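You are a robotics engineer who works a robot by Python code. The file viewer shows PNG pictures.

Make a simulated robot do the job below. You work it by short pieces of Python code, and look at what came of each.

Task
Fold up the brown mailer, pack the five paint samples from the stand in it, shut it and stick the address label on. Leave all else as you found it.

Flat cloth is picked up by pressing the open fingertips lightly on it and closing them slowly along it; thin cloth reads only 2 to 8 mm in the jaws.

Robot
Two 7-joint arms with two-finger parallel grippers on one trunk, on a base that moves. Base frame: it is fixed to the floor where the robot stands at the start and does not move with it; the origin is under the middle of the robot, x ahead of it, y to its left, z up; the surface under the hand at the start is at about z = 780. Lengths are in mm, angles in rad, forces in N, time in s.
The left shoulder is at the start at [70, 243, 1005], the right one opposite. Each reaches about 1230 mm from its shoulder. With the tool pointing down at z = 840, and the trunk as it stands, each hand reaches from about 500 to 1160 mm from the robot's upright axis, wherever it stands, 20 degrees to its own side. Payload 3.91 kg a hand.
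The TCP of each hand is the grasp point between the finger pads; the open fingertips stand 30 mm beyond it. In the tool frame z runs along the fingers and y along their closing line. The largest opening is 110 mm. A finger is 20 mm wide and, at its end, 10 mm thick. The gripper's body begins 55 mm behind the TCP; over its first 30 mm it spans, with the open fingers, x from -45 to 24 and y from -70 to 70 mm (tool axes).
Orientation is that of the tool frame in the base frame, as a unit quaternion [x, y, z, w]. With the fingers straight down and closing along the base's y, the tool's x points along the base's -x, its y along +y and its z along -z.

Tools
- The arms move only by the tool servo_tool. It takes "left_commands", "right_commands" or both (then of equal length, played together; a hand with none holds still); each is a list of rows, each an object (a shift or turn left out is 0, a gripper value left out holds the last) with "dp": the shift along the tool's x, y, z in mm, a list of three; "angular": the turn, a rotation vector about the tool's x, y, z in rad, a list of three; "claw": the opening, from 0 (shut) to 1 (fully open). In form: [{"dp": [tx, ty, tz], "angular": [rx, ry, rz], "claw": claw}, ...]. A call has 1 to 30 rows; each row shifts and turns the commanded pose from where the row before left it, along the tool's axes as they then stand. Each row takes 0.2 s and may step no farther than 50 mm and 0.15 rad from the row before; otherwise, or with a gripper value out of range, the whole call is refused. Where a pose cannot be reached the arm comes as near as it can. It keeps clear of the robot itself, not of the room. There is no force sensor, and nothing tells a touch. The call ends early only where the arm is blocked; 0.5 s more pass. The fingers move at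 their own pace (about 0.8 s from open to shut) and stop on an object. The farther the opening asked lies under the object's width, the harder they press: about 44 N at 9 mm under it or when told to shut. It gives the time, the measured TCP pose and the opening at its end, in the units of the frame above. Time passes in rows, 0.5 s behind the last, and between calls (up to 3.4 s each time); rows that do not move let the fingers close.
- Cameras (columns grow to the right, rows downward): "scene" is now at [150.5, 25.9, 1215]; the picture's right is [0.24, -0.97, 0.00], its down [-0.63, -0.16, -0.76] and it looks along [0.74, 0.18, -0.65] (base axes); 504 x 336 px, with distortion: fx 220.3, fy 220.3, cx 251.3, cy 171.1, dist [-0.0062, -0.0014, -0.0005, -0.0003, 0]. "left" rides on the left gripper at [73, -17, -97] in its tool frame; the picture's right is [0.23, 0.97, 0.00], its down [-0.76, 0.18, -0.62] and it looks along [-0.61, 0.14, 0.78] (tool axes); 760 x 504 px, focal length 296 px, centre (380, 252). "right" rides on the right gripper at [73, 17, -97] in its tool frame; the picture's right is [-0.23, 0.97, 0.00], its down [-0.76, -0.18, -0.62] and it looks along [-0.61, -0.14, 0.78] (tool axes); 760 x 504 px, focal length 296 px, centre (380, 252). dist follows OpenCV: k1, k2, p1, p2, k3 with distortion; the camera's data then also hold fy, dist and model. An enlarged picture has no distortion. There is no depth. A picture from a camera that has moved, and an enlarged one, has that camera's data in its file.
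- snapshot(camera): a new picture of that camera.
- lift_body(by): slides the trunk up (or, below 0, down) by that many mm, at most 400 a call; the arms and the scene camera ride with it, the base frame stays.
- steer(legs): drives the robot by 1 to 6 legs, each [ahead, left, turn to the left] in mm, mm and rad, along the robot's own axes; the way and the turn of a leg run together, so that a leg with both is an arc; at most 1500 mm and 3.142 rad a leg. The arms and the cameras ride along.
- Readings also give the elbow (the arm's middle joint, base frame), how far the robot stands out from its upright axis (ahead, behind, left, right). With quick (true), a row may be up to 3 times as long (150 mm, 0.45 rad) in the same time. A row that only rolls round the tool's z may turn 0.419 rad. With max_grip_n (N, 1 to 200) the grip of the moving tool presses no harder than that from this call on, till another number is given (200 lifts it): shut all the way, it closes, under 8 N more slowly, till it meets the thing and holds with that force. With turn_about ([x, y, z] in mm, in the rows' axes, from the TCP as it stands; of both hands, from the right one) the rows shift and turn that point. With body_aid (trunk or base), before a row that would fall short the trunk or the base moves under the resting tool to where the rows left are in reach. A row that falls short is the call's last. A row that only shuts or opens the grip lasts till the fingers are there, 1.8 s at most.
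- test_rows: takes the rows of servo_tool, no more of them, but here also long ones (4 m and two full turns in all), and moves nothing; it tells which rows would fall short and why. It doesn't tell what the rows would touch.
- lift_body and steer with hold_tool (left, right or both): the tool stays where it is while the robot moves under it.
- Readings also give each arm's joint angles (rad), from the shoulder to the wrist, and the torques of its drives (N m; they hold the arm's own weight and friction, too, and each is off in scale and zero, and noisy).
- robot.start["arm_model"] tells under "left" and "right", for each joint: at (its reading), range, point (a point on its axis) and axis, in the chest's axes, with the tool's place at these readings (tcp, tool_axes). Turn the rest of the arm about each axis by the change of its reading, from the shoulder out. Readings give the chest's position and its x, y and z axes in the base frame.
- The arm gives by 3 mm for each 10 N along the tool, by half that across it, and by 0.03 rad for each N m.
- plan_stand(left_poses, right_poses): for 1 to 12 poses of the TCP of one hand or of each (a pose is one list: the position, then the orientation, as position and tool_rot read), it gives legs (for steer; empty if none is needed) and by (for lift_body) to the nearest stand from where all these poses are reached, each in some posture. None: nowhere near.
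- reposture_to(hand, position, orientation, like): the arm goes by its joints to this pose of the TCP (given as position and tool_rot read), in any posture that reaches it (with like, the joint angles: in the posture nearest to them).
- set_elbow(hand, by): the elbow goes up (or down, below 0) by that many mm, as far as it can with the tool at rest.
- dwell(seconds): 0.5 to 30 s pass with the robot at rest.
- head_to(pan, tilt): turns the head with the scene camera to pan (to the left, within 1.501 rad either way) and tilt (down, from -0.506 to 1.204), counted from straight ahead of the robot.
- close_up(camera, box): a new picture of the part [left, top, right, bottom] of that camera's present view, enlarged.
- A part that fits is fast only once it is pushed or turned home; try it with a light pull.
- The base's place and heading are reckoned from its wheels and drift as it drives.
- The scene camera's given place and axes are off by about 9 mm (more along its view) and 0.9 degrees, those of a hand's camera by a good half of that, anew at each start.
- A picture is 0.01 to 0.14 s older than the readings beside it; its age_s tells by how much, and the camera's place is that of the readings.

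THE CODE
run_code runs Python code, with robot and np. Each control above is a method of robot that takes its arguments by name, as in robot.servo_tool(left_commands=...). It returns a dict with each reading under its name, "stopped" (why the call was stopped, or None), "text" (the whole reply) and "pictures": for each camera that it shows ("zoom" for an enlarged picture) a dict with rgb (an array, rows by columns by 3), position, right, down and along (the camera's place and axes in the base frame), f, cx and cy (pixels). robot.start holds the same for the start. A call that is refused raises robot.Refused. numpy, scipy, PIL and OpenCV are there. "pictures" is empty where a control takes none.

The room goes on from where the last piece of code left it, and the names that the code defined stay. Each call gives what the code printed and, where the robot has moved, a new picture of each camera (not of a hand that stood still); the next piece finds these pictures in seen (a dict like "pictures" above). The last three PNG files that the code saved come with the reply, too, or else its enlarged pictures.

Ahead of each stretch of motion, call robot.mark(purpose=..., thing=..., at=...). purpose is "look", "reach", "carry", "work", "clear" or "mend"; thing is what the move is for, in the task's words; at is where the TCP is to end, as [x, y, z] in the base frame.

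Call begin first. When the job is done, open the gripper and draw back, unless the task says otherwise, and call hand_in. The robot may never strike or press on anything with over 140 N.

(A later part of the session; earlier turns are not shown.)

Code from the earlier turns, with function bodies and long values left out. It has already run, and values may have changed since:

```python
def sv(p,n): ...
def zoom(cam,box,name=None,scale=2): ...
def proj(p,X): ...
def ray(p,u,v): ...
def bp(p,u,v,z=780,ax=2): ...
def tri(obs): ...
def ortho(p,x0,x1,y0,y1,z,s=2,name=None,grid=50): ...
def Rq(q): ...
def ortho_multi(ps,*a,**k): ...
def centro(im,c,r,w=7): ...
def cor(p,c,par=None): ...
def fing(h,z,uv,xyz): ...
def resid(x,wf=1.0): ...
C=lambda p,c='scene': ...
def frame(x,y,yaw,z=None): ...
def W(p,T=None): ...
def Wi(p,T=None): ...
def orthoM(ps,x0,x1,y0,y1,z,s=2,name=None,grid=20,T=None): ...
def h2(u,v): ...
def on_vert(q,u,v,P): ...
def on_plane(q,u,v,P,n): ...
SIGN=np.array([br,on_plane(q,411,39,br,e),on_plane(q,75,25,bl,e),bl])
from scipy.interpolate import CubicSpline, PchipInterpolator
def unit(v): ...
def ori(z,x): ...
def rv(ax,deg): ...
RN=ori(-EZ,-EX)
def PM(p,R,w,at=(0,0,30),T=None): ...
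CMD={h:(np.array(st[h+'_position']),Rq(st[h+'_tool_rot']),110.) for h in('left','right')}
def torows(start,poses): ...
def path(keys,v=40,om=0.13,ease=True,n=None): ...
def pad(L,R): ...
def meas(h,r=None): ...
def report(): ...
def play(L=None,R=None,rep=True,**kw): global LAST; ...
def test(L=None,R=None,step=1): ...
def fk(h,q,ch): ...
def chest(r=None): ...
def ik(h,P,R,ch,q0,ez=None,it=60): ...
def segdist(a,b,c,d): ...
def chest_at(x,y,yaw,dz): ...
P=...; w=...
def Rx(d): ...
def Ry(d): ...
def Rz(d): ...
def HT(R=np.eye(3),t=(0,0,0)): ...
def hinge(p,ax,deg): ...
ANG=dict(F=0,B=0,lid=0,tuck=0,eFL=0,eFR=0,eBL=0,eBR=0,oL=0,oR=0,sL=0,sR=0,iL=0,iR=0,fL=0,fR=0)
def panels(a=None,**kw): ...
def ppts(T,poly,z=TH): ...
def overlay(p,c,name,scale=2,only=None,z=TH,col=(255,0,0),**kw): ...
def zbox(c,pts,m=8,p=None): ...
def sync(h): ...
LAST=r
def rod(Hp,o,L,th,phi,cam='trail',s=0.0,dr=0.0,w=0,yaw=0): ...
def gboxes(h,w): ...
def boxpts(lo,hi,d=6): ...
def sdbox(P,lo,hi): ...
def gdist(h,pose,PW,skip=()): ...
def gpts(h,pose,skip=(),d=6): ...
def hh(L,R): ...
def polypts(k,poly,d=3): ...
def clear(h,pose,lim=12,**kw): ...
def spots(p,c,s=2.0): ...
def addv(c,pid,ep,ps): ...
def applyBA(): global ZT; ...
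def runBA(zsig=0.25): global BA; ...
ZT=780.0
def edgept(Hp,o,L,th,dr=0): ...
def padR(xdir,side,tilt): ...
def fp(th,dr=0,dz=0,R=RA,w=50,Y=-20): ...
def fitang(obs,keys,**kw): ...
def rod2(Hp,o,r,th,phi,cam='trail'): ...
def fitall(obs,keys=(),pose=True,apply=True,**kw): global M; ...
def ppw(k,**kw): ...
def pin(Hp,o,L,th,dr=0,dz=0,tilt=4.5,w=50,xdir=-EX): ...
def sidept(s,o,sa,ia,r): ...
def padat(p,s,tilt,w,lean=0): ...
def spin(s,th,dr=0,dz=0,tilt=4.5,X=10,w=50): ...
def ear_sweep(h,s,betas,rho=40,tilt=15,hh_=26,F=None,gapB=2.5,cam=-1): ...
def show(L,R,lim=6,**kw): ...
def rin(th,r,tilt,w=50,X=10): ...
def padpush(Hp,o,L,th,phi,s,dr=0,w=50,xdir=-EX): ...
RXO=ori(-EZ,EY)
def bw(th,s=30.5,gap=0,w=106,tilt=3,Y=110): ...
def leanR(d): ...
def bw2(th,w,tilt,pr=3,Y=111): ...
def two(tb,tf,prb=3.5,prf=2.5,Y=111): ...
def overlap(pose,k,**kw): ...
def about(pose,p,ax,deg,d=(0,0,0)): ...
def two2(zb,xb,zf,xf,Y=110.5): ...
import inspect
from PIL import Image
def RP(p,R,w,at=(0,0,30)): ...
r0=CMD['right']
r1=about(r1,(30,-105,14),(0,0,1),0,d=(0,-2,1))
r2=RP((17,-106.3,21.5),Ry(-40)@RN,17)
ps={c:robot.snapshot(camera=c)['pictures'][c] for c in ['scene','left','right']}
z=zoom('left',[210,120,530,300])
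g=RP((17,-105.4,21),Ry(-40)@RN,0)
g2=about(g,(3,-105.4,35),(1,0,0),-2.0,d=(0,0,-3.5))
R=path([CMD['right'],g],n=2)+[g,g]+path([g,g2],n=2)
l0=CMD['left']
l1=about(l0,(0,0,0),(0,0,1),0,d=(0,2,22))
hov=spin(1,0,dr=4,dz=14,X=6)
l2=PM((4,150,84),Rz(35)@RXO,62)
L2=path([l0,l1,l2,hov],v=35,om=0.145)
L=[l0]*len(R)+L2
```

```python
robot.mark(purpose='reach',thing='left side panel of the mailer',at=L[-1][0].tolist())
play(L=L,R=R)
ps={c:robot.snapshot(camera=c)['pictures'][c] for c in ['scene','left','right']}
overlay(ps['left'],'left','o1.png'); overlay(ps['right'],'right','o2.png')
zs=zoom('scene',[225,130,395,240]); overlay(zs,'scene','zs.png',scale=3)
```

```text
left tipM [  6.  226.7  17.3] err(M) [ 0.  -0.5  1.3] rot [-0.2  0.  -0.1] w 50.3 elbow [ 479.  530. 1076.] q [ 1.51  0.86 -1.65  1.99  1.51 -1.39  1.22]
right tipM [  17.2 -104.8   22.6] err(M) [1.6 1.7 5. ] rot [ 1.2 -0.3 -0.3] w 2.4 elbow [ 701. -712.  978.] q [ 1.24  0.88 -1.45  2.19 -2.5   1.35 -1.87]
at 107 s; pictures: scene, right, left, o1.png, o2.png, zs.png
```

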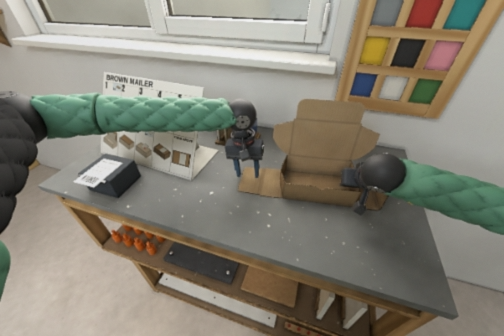

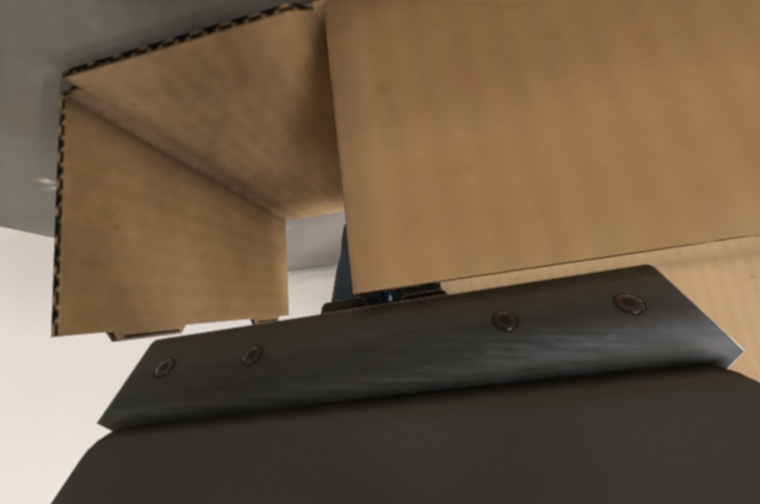

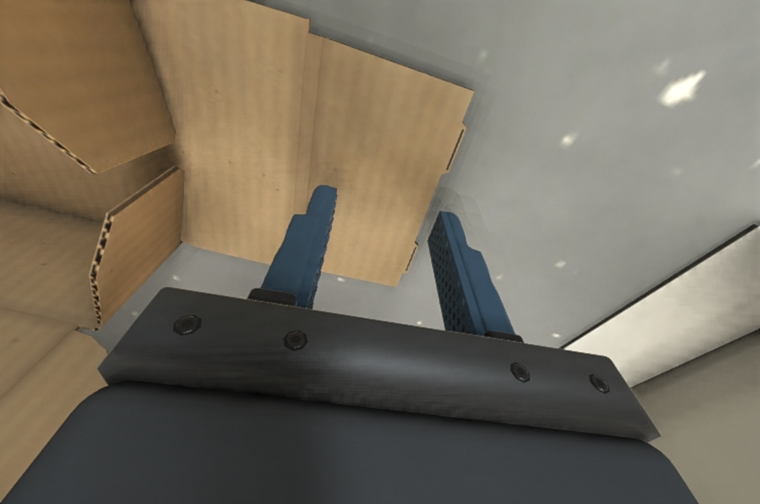

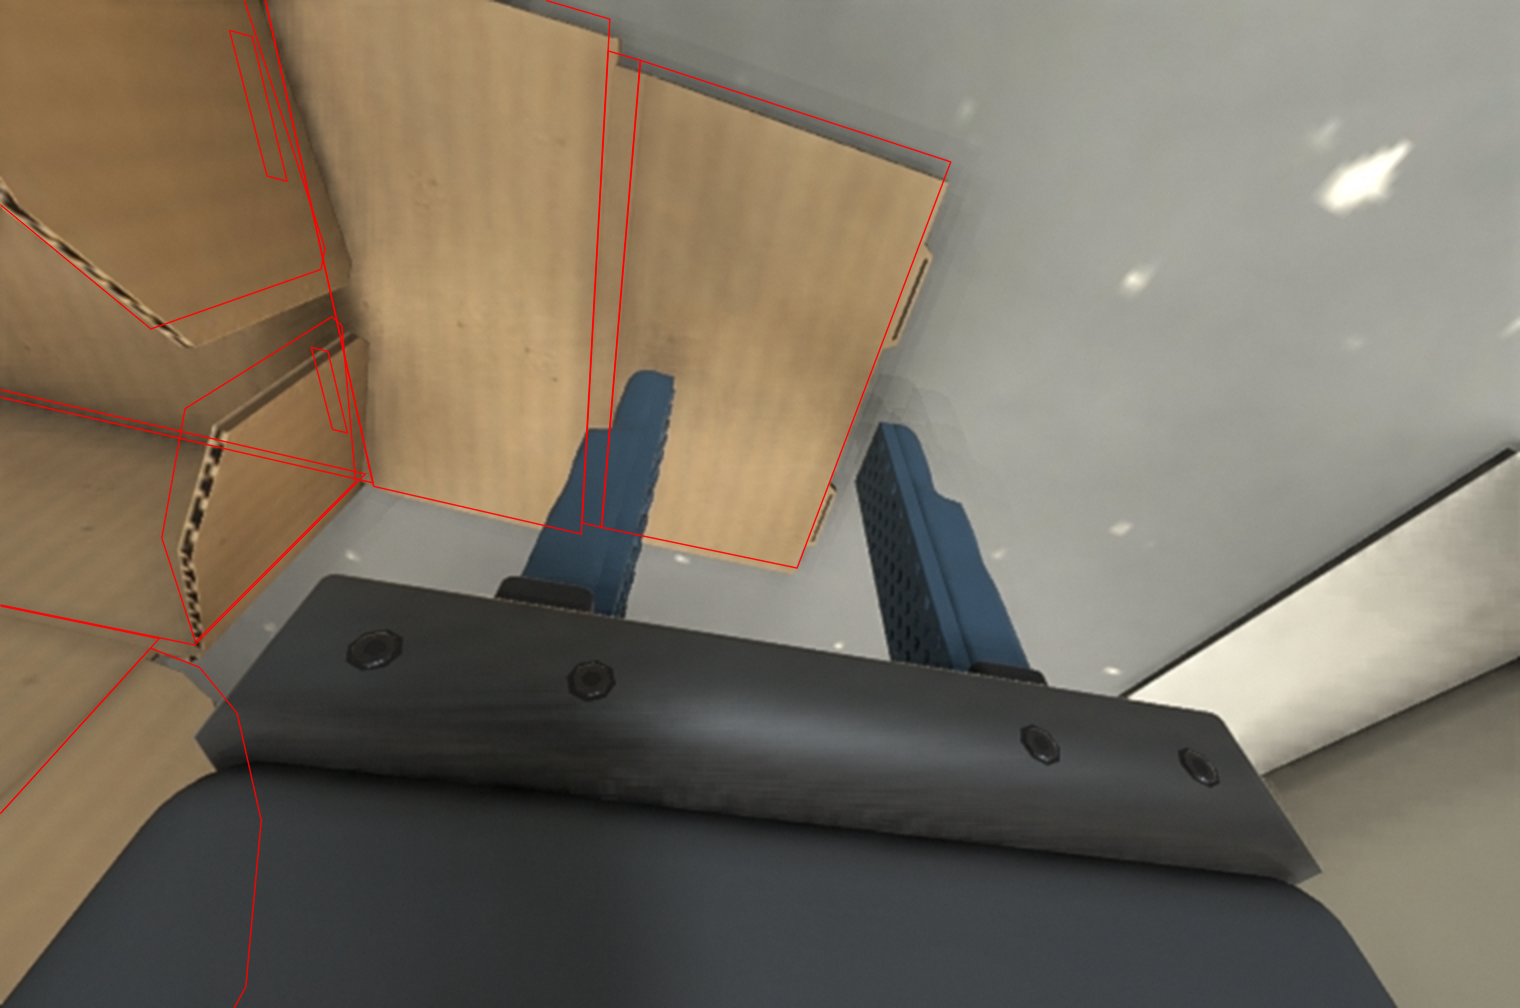

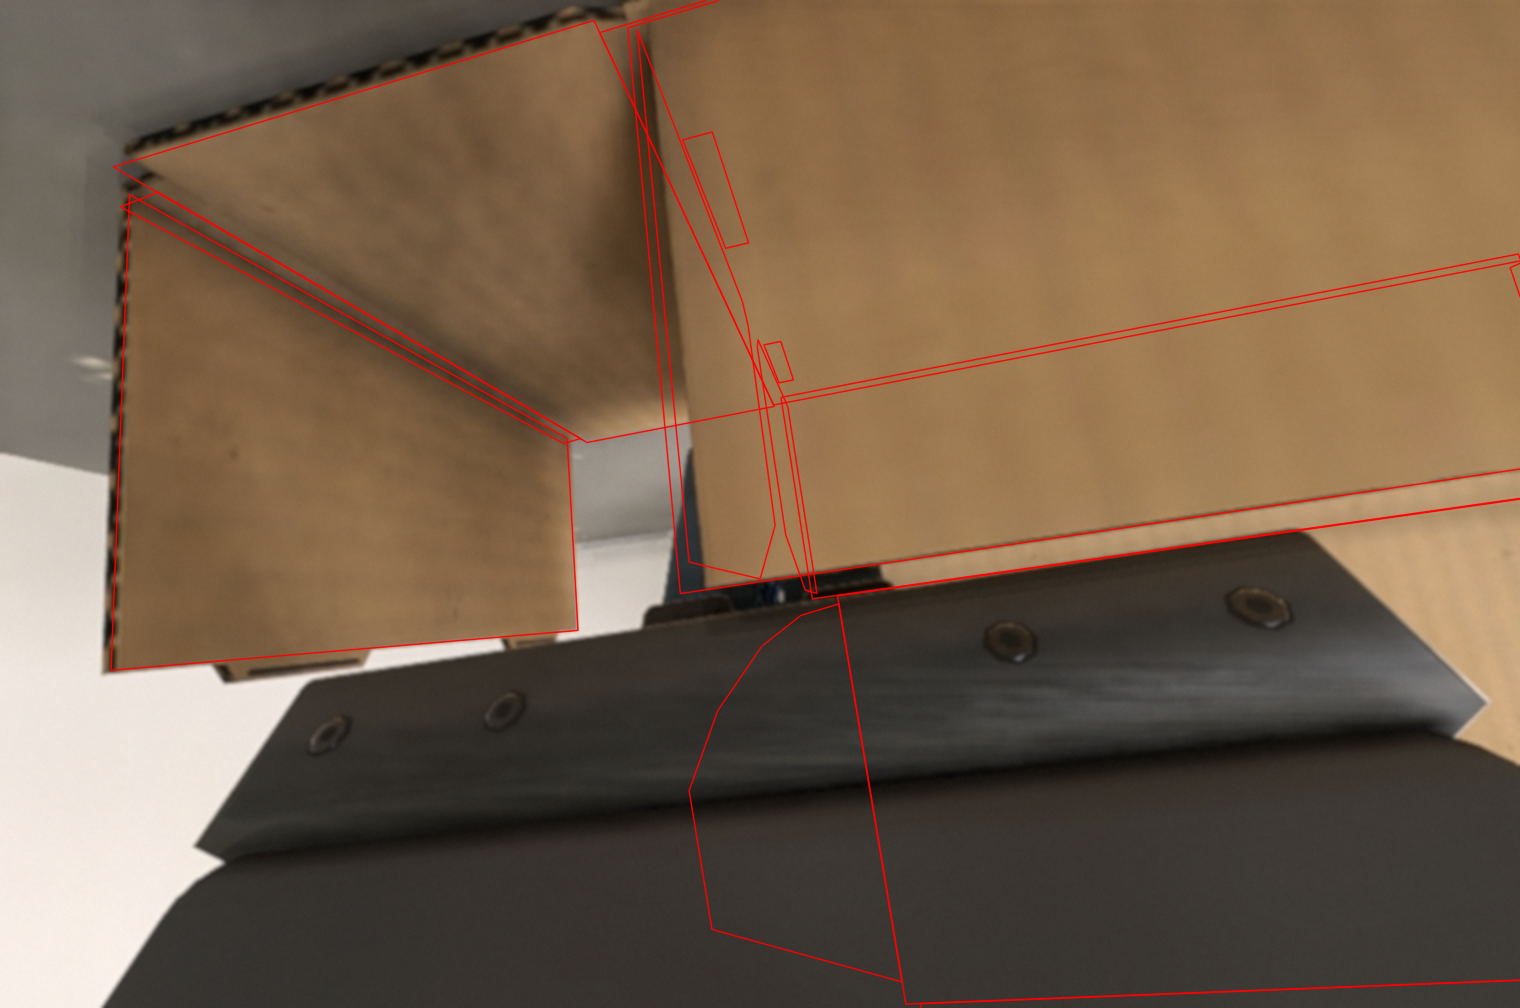

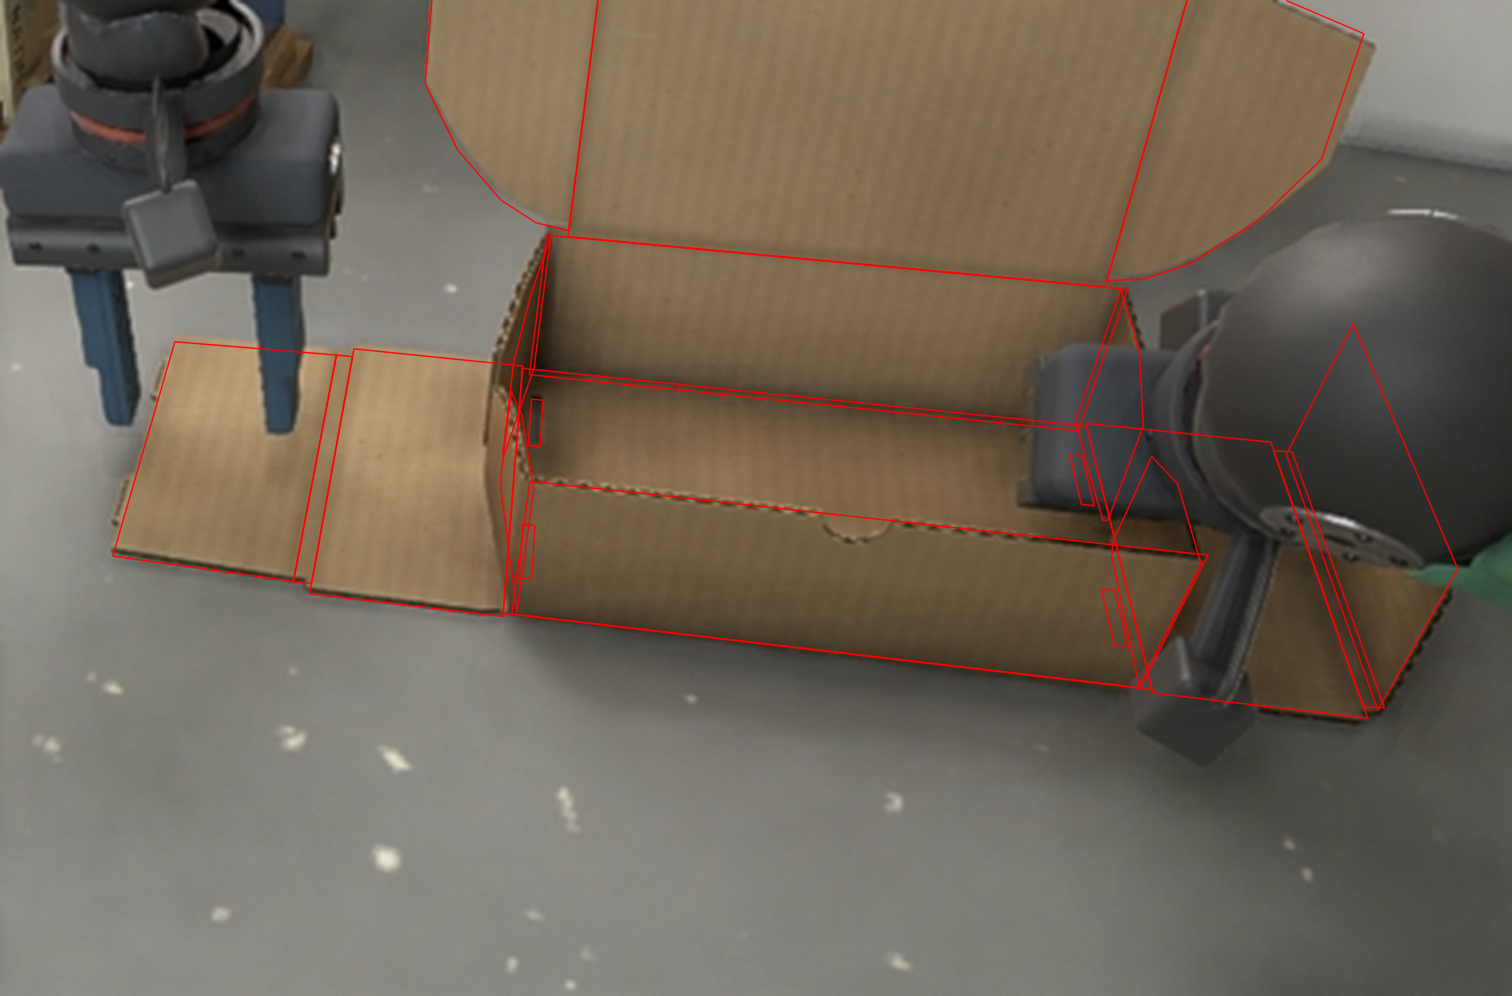

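```python
pl=ps['left']
obs=[(pl,'left','oL',(-68,176.2,2.8),(620,39),2),(pl,'left','iL',(-61,248.3,2.8),(947,181),2),(pl,'left','iL',(61,248.3,2.8),(793,573),2),
(pl,'left','oL',(68,108.5,2.8),(371,486),2),
(pl,'left','eFL',(-117,166.5,0),(193,346),2),(pl,'left','eFL',(-73,166.5,0),(349,287),2),(pl,'left','eBL',(117,166.5,1.4),(218,430),2),(pl,'left','eBL',(73,166.5,1.4),(355,337),2),
(pl,'left','B',(133,105.4,1.4),(197,655),2),
(zs,'scene','F',(-133,105.4,1.4),(528,478),3),(zs,'scene','F',(-133,-105.4,1.4),(1200,552),3),(zs,'scene','oR',(-68,-176.2,2.8),(1362,716),3),(zs,'scene','iL',(-61,248.3,2.8),(113,548),3)]
fitall(obs,keys=['F','B','eFL','eBL'])
overlay(pl,'left','o1.png'); report()
zl=zoom('left',[380,80,500,300],'zl.png')
for k in ['eFL','eBL']:
    T,poly=panels()[k]; print(k,(ppts(T,poly,0)).round(1).tolist())
```

```text
shift [ 1.74  0.57 -0.43] {'F': 88.7, 'B': 87.1, 'eFL': 79.6, 'eBL': 78.1} res [-1.5  0.1 -0.6 -0.1 -0.3  0.4  1.3  1.9  0.2  0.2 -0.2 -2.   0.1  0.1 -0.  -0.3  1.2 -0.5 -0.5 -0.2  0.3  0.7  0.1  0.2  0.2  0.2]
M [876.3 -81.1] 16.38
left tipM [  2.5 226.2  17.3] err(M) [ 0.  -0.5  1.3] rot [-0.2 -0.  -0.1] w 50.3 elbow [ 479.  530. 1076.] q [ 1.51  0.86 -1.65  1.99  1.51 -1.39  1.22]
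right tipM [  16.2 -105.3   22.6] err(M) [1.6 1.7 5. ] rot [ 1.2 -0.3 -0.3] w 2.4 elbow [ 701. -712.  978.] q [ 1.24  0.88 -1.45  2.19 -2.5   1.35 -1.87]
eFL [[-66.8, 106.9, 4.4], [-10.3, 117.3, 5.6], [-6.4, 118.0, 9.2], [-7.4, 118.0, 53.2], [-32.3, 113.5, 65.7], [-68.2, 106.9, 66.9]]
eBL [[66.9, 106.9, 4.4], [10.7, 118.7, 7.2], [7.0, 119.5, 10.9], [9.3, 119.5, 54.9], [34.3, 114.4, 66.6], [70.1, 106.9, 66.8]]
at 107 s; pictures: o1.png, zl.png
```

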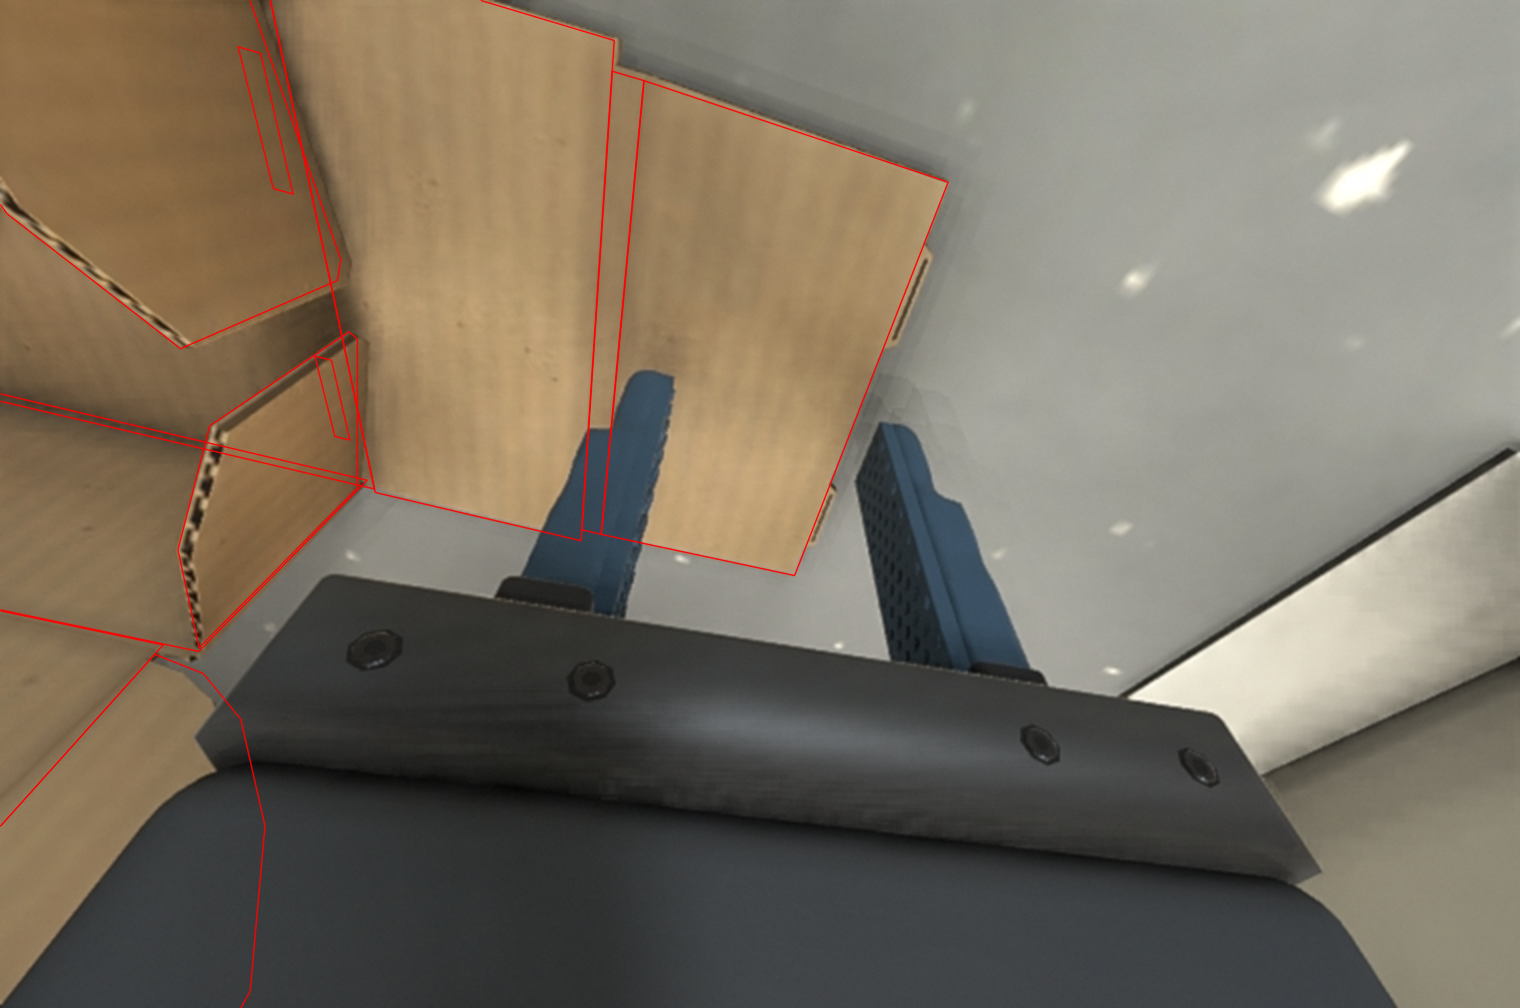

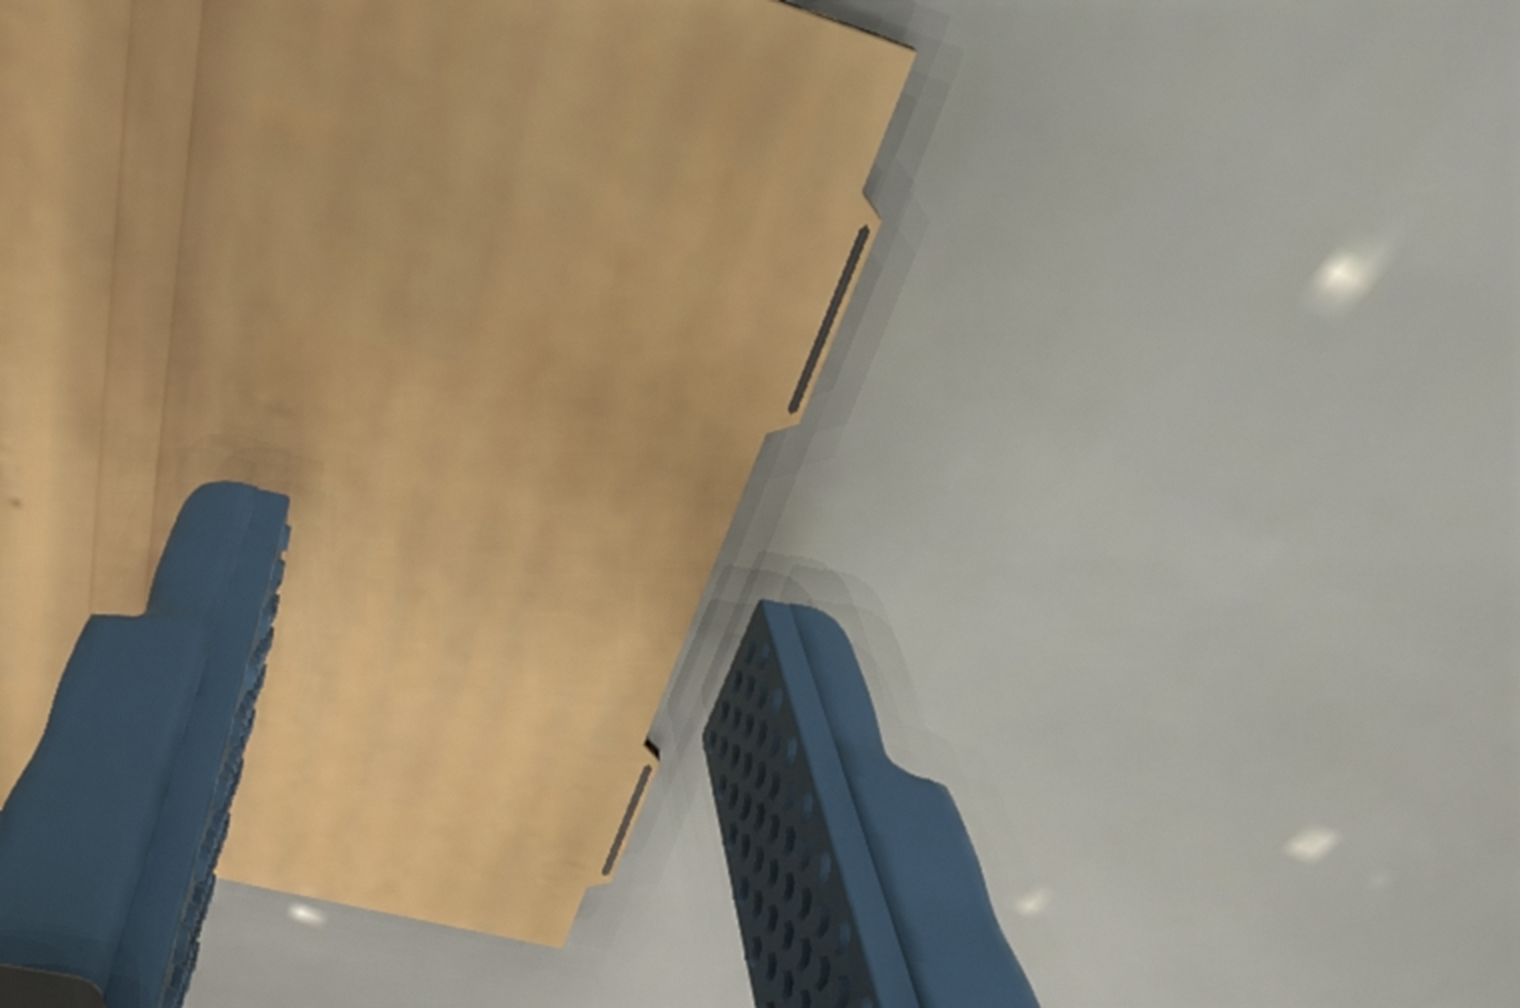

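```python
q=cor(zl,'left')
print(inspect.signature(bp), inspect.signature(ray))
def u2(uv,sc): return (np.array(uv,float)+0.5)/sc-0.5
for uv in [(916,50),(862,191),(766,435),(645,740),(588,888),(562,948),(881,219),(799,423),(659,759),(611,881),(866,230),(793,410)]:
    print(uv,Wi(bp(q,u2(uv,2),ZT+2.8)).round(1))
P,Rm,w=meas('left')
for x in(10,-10): print((proj(q,P+Rm@np.array([x,w/2,30]))+0.5)*2-0.5,(proj(q,P+Rm@np.array([x,-w/2,30]))+0.5)*2-0.5, Wi(P+Rm@np.array([x,w/2,30])).round(1))
```

```text
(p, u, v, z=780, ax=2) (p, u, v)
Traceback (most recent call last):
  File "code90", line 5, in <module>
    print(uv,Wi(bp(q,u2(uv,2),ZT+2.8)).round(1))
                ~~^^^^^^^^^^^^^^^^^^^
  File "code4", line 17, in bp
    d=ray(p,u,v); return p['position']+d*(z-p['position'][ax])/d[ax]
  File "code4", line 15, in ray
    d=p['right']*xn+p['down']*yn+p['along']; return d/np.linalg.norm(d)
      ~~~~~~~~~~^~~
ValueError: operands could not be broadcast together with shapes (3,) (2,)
at 107 s; pictures: none, as the robot has not moved
```

```python
def bpM(q,uv,sc,z): u=u2(uv,sc); return Wi(bp(q,u[0],u[1],ZT+z))
for uv in [(916,50),(862,191),(766,435),(645,740),(588,888),(562,948),(881,219),(799,423),(659,759),(611,881),(866,230),(793,410)]:
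    print(uv,bpM(q,uv,2,2.8).round(1))
P,Rm,w=meas('left')
for x in(10,-10): print((proj(q,P+Rm@np.array([x,w/2,30]))+0.5)*2-0.5,(proj(q,P+Rm@np.array([x,-w/2,30]))+0.5)*2-0.5, Wi(P+Rm@np.array([x,w/2,30])).round(1))
```

```text
(916, 50) [-60.9 249.2   2.8]
(862, 191) [-48.2 249.3   2.8]
(766, 435) [-21.9 249.3   2.8]
(645, 740) [ 21.3 249.1   2.8]
(588, 888) [ 48.3 249.2   2.8]
(562, 948) [ 60.8 248.9   2.8]
(881, 219) [-46.2 252.2   2.8]
(799, 423) [-24.2 252.2   2.8]
(659, 759) [ 23.7 251.8   2.8]
(611, 881) [ 46.  251.9   2.8]
(866, 230) [-44.9 251.2   2.8]
(793, 410) [-25.4 251.1   2.8]
[744.18230126 604.52974958] [289.07801125 508.28789958] [ -7.6 251.2  15.2]
[686.25045074 746.31230303] [264.54479827 664.05599558] [ 12.4 251.3  15.2]
at 107 s; pictures: none, as the robot has not moved
```

```python
from scipy.optimize import minimize, brentq
from PIL import ImageDraw
LO,LS,LI=67.8,6.5,66.5; HO=np.array([108.3,1.4])
dd=lambda t:np.array([np.cos(np.radians(t)),np.sin(np.radians(t))])
def chain(a):
    p1=HO+LO*dd(a[0]); p2=p1+LS*dd(a[0]+a[1]); return p1,p2,a[0]+a[1]+a[2]
def facept(a,r): p1,p2,T=chain(a); return p2+r*dd(T)+1.4*dd(T-90)
def inv_law(m,mx):  # angle for moment m (in k*deg), ratchet max mx
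    rest=max(0,0.5*mx-7); th=rest+m
    return th if th<=max(mx,14) else (m-7)*2
def equil(F,r,mx,omax=90,kk=(1,1,1)):
    a=np.zeros(3)
    for _ in range(200):
        mi=F*r; ms=F*(r+LS*np.cos(np.radians(a[2]))); mo=ms+F*LO*np.cos(np.radians(a[1]+a[2]))
        n=np.array([np.clip(inv_law(mo/kk[0],mx[0]),0,omax),inv_law(ms/kk[1],mx[1]),inv_law(mi/kk[2],mx[2])]); a=0.7*a+0.3*n
    return a
mx=np.array([0,20,52.])
for F,r in[(0,54),(0.05,54),(0.1,54),(0.15,52),(0.2,45),(0.3,35),(0.4,27),(0.5,22),(0.6,20),(0.7,20),(0.8,20),(0.9,21),(1.0,23),(1.0,26)]:
    a=equil(F,r,mx); mx=np.maximum(mx,a); print(F,r,a.round(0),round(a.sum()),facept(a,r).round(1))
P,Rm,pts,axs=fk('left',LAST['left_joint angles'],chest()); print(np.linalg.norm(pts-P,axis=1).round(), Wi(pts).round())
```

```text
0 54 [ 0.  3. 19.] 22 [233.2  20.7]
0.05 54 [ 6.  6. 22.] 34 [227.8  38.6]
0.1 54 [12.  9. 24.] 45 [219.9  54.6]
0.15 52 [19. 12. 27.] 58 [206.8  70.3]
0.2 45 [27. 13. 28.] 68 [192.1  77.2]
0.3 35 [39. 15. 29.] 84 [169.6  84.3]
0.4 27 [50. 16. 30.] 96 [153.3  86.2]
0.5 22 [60. 17. 30.] 107 [138.6  87.9]
0.6 20 [70. 18. 31.] 119 [123.6  89.6]
0.7 20 [77. 22. 33.] 131 [111.   89.7]
0.8 20 [78. 27. 35.] 140 [106.1  88.1]
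0.9 21 [76. 33. 38.] 147 [106.4  86. ]
1.0 23 [67. 42. 42.] 151 [112.7  82.5]
1.0 26 [60. 47. 45.] 152 [117.8  79.7]
[680. 683. 611. 567. 417. 190. 135.] [[-627.  260.  318.]
 [-619.  346.  318.]
 [-503.  460.  312.]
 [-207.  697.  293.]
 [-118.  561.  274.]
 [  -3.  243.  240.]
 [  -3.  239.  185.]]
at 107 s; pictures: none, as the robot has not moved
```

```python
def h2d(pB,phi,w):
    "2D hand: inboard pad corner pB, tilt phi (body outboard), opening w -> centre of tips, axis dir d, closing dir c (to outboard)"
    d=np.array([-np.sin(np.radians(phi)),-np.cos(np.radians(phi))]); c=np.array([np.cos(np.radians(phi)),-np.sin(np.radians(phi))])
    return np.array(pB,float)+c*w/2,d,c
def sdb2(P,lo,hi,r=0):
    c=(np.array(lo)+hi)/2; h=(np.array(hi)-lo)/2-r; q=np.abs(P-c)-h
    return np.linalg.norm(np.maximum(q,0),axis=1)+np.minimum(q.max(1),0)-r
def sdhand(P,st):
    o,d,c=h2d(st[:2],st[2],st[3]); Q=np.c_[np.abs((P-o)@c),(P-o)@d]; a=st[3]/2
    return np.min([sdb2(Q,(a,-30),(a+10,0),4),sdb2(Q,(a,-30),(a+3.5,0)),sdb2(Q,(a,-85),(a+14.5,-25),2),sdb2(Q,(-70,-132),(55,-85))],0)
def cpts(a):
    p1,p2,T=chain(a); t=np.linspace(0,1,68)[:,None]
    return np.vstack([HO+(p1-HO)*t[3:],p1+(p2-p1)*t[::10],p2+LI*dd(T)*t])
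def sim(states,mx,a0,kk=(1,1,1),K=8,log=True):
    a=np.array(a0,float); mx=np.array(mx,float); out=[]; kk=np.array(kk)
    for st in states:
        rest=np.maximum(0,0.5*mx-7); m_=np.maximum(mx,14)
        def E(a):
            e=np.where(a<=m_,0.5*(a-rest)**2,0.5*(m_-rest)**2+0.25*(a**2-m_**2)+7*(a-m_))
            Pp=cpts(a); pen=max(0,1.4-sdhand(Pp,st).min()); p1,p2,T=chain(a)
            ex=max(0,a[0]-90)**2*30+max(0,-a[0])**2*30+30*max(0,a[2]-160)**2
            if a[0]>60:
                u=dd(a[0]); n=dd(a[0]+90); Q=np.c_[(Pp[-72:]-HO)@u,(Pp[-72:]-HO)@n]; ex+=K*57*max(0,1.4-sdb2(Q,(3,1.5),(65,4.3)).min())**2
            return (kk*e).sum()+K*57*pen**2+ex
        r=minimize(E,a,method='Nelder-Mead',options=dict(xatol=0.05,fatol=0.05,initial_simplex=np.vstack([a,a+np.eye(3)*2]))); a=r.x; mx=np.maximum(mx,a); out.append(a.copy())
    return np.array(out)
def dens(keys,step=2.5):
    keys=np.array(keys,float); d=np.r_[0,np.cumsum([max(np.linalg.norm((b-a)[:2]),abs(b[2]-a[2])*1.5,abs(b[3]-a[3])) for a,b in zip(keys[:-1],keys[1:])])]
    return PchipInterpolator(d,keys)(np.linspace(0,d[-1],int(d[-1]/step)+1))
def draw2(states,As,name,every=6,cols=6):
    idx=list(range(0,len(states),every))+[len(states)-1]; s=1.25; Wd,Hh=int(250*s),int(170*s)
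    im=Image.new('RGB',(Wd*cols,Hh*((len(idx)+cols-1)//cols)),'white'); D=ImageDraw.Draw(im)
    for j,i in enumerate(idx):
        ox,oy=(j%cols)*Wd,(j//cols)*Hh; f=lambda p:(ox+(p[0]-20)*s,oy+Hh-8-p[1]*s)
        st=states[i]; o,d,c=h2d(st[:2],st[2],st[3]); a=st[3]/2
        for sg in(1,-1): D.polygon([f(o+sg*c*y+d*z) for y,z in[(a,0),(a+7,0),(a+10,-3),(a+10,-25),(a+14.5,-25),(a+14.5,-85),(a,-85)]],fill='steelblue')
        D.line([f(o-55*c-85*d),f(o+55*c-85*d)],fill='black',width=2)
        p1,p2,T=chain(As[i]); D.line([f((20,1.4)),f(HO),f(p1),f(p2),f(p2+69.5*dd(T))],fill='brown',width=3); D.line([f((105.4,4)),f((105.4,66))],fill='orange',width=2)
        D.text((ox+3,oy+3),f'{i} {As[i].round(0)} T{As[i].sum():.0f}',fill='black')
    im.save(name)
def AB(A,B):
    v=np.array(B)-np.array(A); return (B[0],B[1],np.degrees(np.arctan2(v[1],-v[0])),np.linalg.norm(v))
KR=[(258,12,42,2),(240,15,45,2),(233,33,47,2),(222,52,49,2),(200,67,50,2),(172,72,50,2),(143,76,50,6),(118,82,50,16),AB((111,62),(91,86)),AB((110.5,58),(76,82)),AB((110.5,53),(69,70)),AB((110.5,45),(69,53)),AB((110.5,34),(79,37)),AB((110.5,29),(92,29.5)),AB((110,29),(100,29))]
S=dens(KR); As=sim(S,(0,20,52),(0,3,19)); draw2(S,As,'sim.png',every=5)
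print(np.round(KR,1)); print(As.max(0).round())
```

```text
[[258.   12.   42.    2. ]
 [240.   15.   45.    2. ]
 [233.   33.   47.    2. ]
 [222.   52.   49.    2. ]
 [200.   67.   50.    2. ]
 [172.   72.   50.    2. ]
 [143.   76.   50.    6. ]
 [118.   82.   50.   16. ]
 [ 91.   86.   50.2  31.2]
 [ 76.   82.   34.8  42. ]
 [ 69.   70.   22.3  44.8]
 [ 69.   53.   10.9  42.3]
 [ 79.   37.    5.4  31.6]
 [ 92.   29.5   1.5  18.5]
 [100.   29.    0.   10. ]]
[90. 90. 89.]
at 107 s; pictures: sim.png
```

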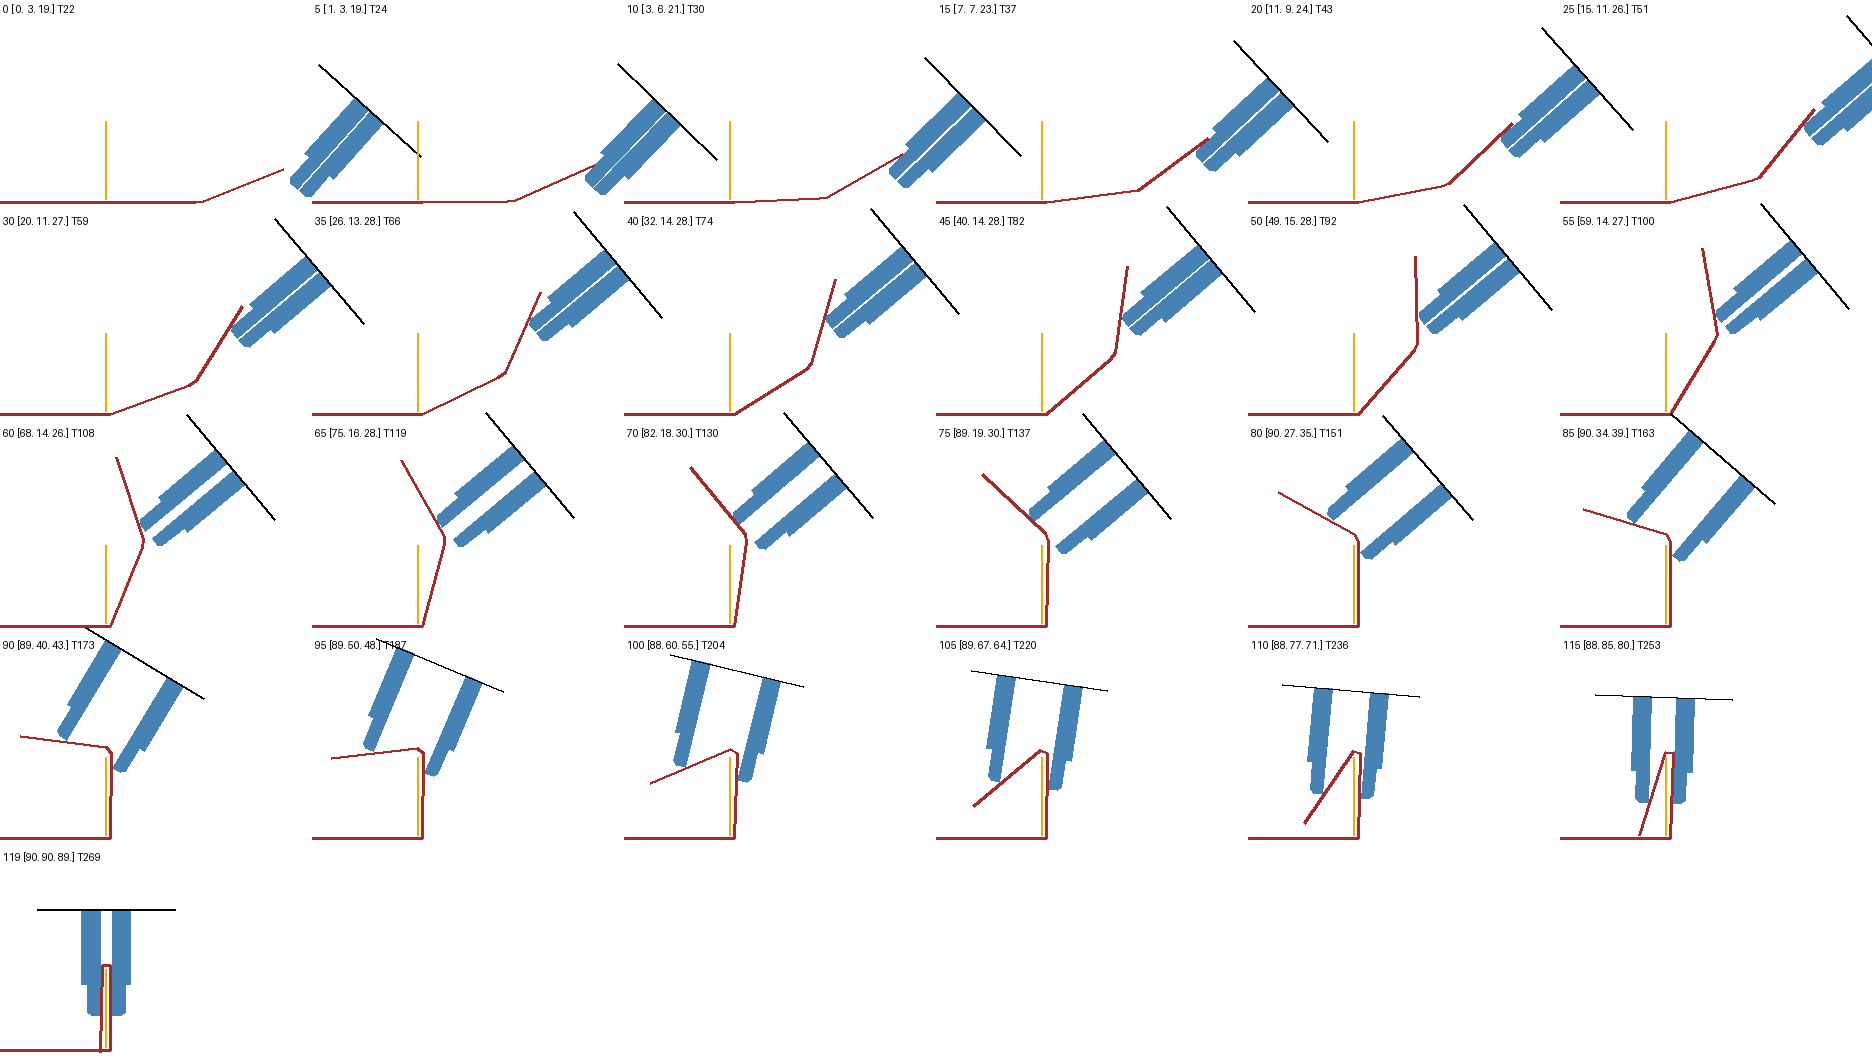

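```python
X0=0
ks=[CMD['left'],spin(1,0,dr=3,dz=4,X=X0),spin(1,0,dr=2,dz=-1.5,X=X0)]
L=path(ks,v=8,ease=False)+[spin(1,0,dr=-1.5,dz=-1.5,X=X0),spin(1,0,dr=-4.5,dz=-1.5,X=X0),spin(1,0,dr=-4.6,dz=-1.2,X=X0)]
for th,dr,dz in[(3,-4.6,-1),(7,-4.6,-0.6),(13,-4.5,-0.3),(21,-4.3,0),(31,-4,0),(42,-3.6,0),(52,-3.1,0),(58,-2.8,0)]: L.append(spin(1,th,dr=dr,dz=dz,X=X0))
show(L,None,lim=3)
robot.mark(purpose='work',thing='left inner side panel of the mailer',at=L[-1][0].tolist())
play(L=L)
```

```text
l [  0. 227.   8.] w50 {}   hh (228.2, 'rail')
l [  0. 225.   0.] w50 {'iL': (-0.2, 'f-'), 'table': -2.3}   hh (227.2, 'rail')
l [ -0. 222.   0.] w50 {'iL': (-1.9, 'f+'), 'table': -2.3}   hh (223.7, 'rail')
l [  0. 219.   0.] w50 {'sL': (1.1, 'f-'), 'iL': (-4.7, 'f+'), 'table': -2.3}   hh (220.7, 'rail')
l [ -0. 219.   1.] w50 {'sL': (1.1, 'f-'), 'iL': (-4.4, 'f+'), 'table': -2.0}   hh (220.6, 'rail')
l [ -0. 219.   4.] w50 {'iL': (-0.8, 'f+'), 'table': 1.6}   hh (220.5, 'rail')
l [ -0. 218.   9.] w50 {}   hh (220.1, 'rail')
l [ -0. 218.  16.] w50 {}   hh (219.0, 'rail')
l [ -0. 215.  25.] w50 {}   hh (216.7, 'rail')
l [  0. 211.  36.] w50 {}   hh (212.5, 'rail')
l [  0. 204.  46.] w50 {}   hh (206.1, 'rail')
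l [ -0. 197.  55.] w50 {}   hh (198.9, 'rail')
l [ -0. 191.  59.] w50 {}   hh (194.0, 'rail')
left tipM [ -0.5 192.   60.2] err(M) [-0.5  0.6  1. ] rot [-0.   0.1  0.1] w 50.3 elbow [ 503.  514. 1095.] q [ 1.55  0.8  -1.62  1.99  1.54 -1.44  1.27]
right tipM [  16.6 -105.2   22.3] err(M) [1.8 1.6 4.7] rot [ 1.2 -0.3  0.1] w 2.4 elbow [ 699. -714.  982.] q [ 1.23  0.88 -1.46  2.18 -2.52  1.34 -1.87]
at 110 s; pictures: scene, left
```

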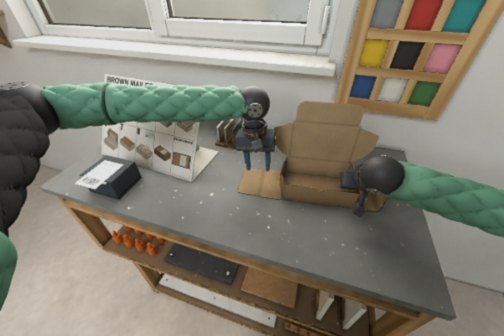

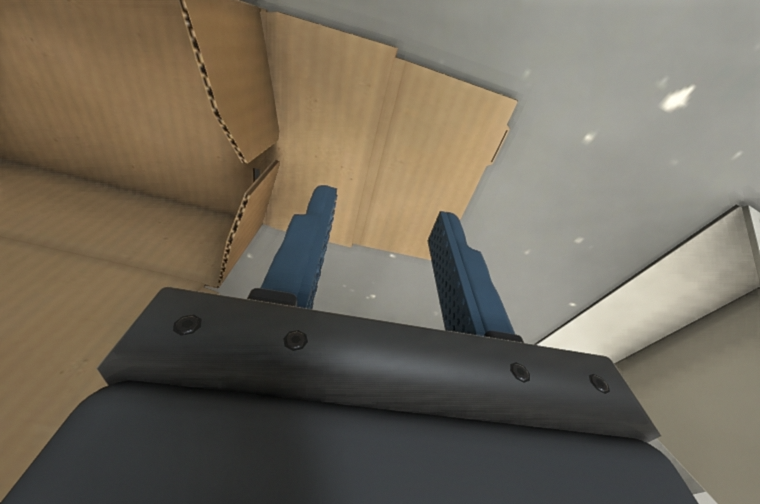

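```python
pl=robot.snapshot(camera='left')['pictures']['left']
overlay(pl,'left','o1.png')
zl=zoom('left',[340,30,540,270]); overlay(zl,'left','zl.png',col=(255,0,0)); Image.fromarray(zl['rgb']).resize((1520,1008),Image.LANCZOS).save('zl2.png')
```

```text
at 110 s; pictures: o1.png, zl.png, zl2.png
```

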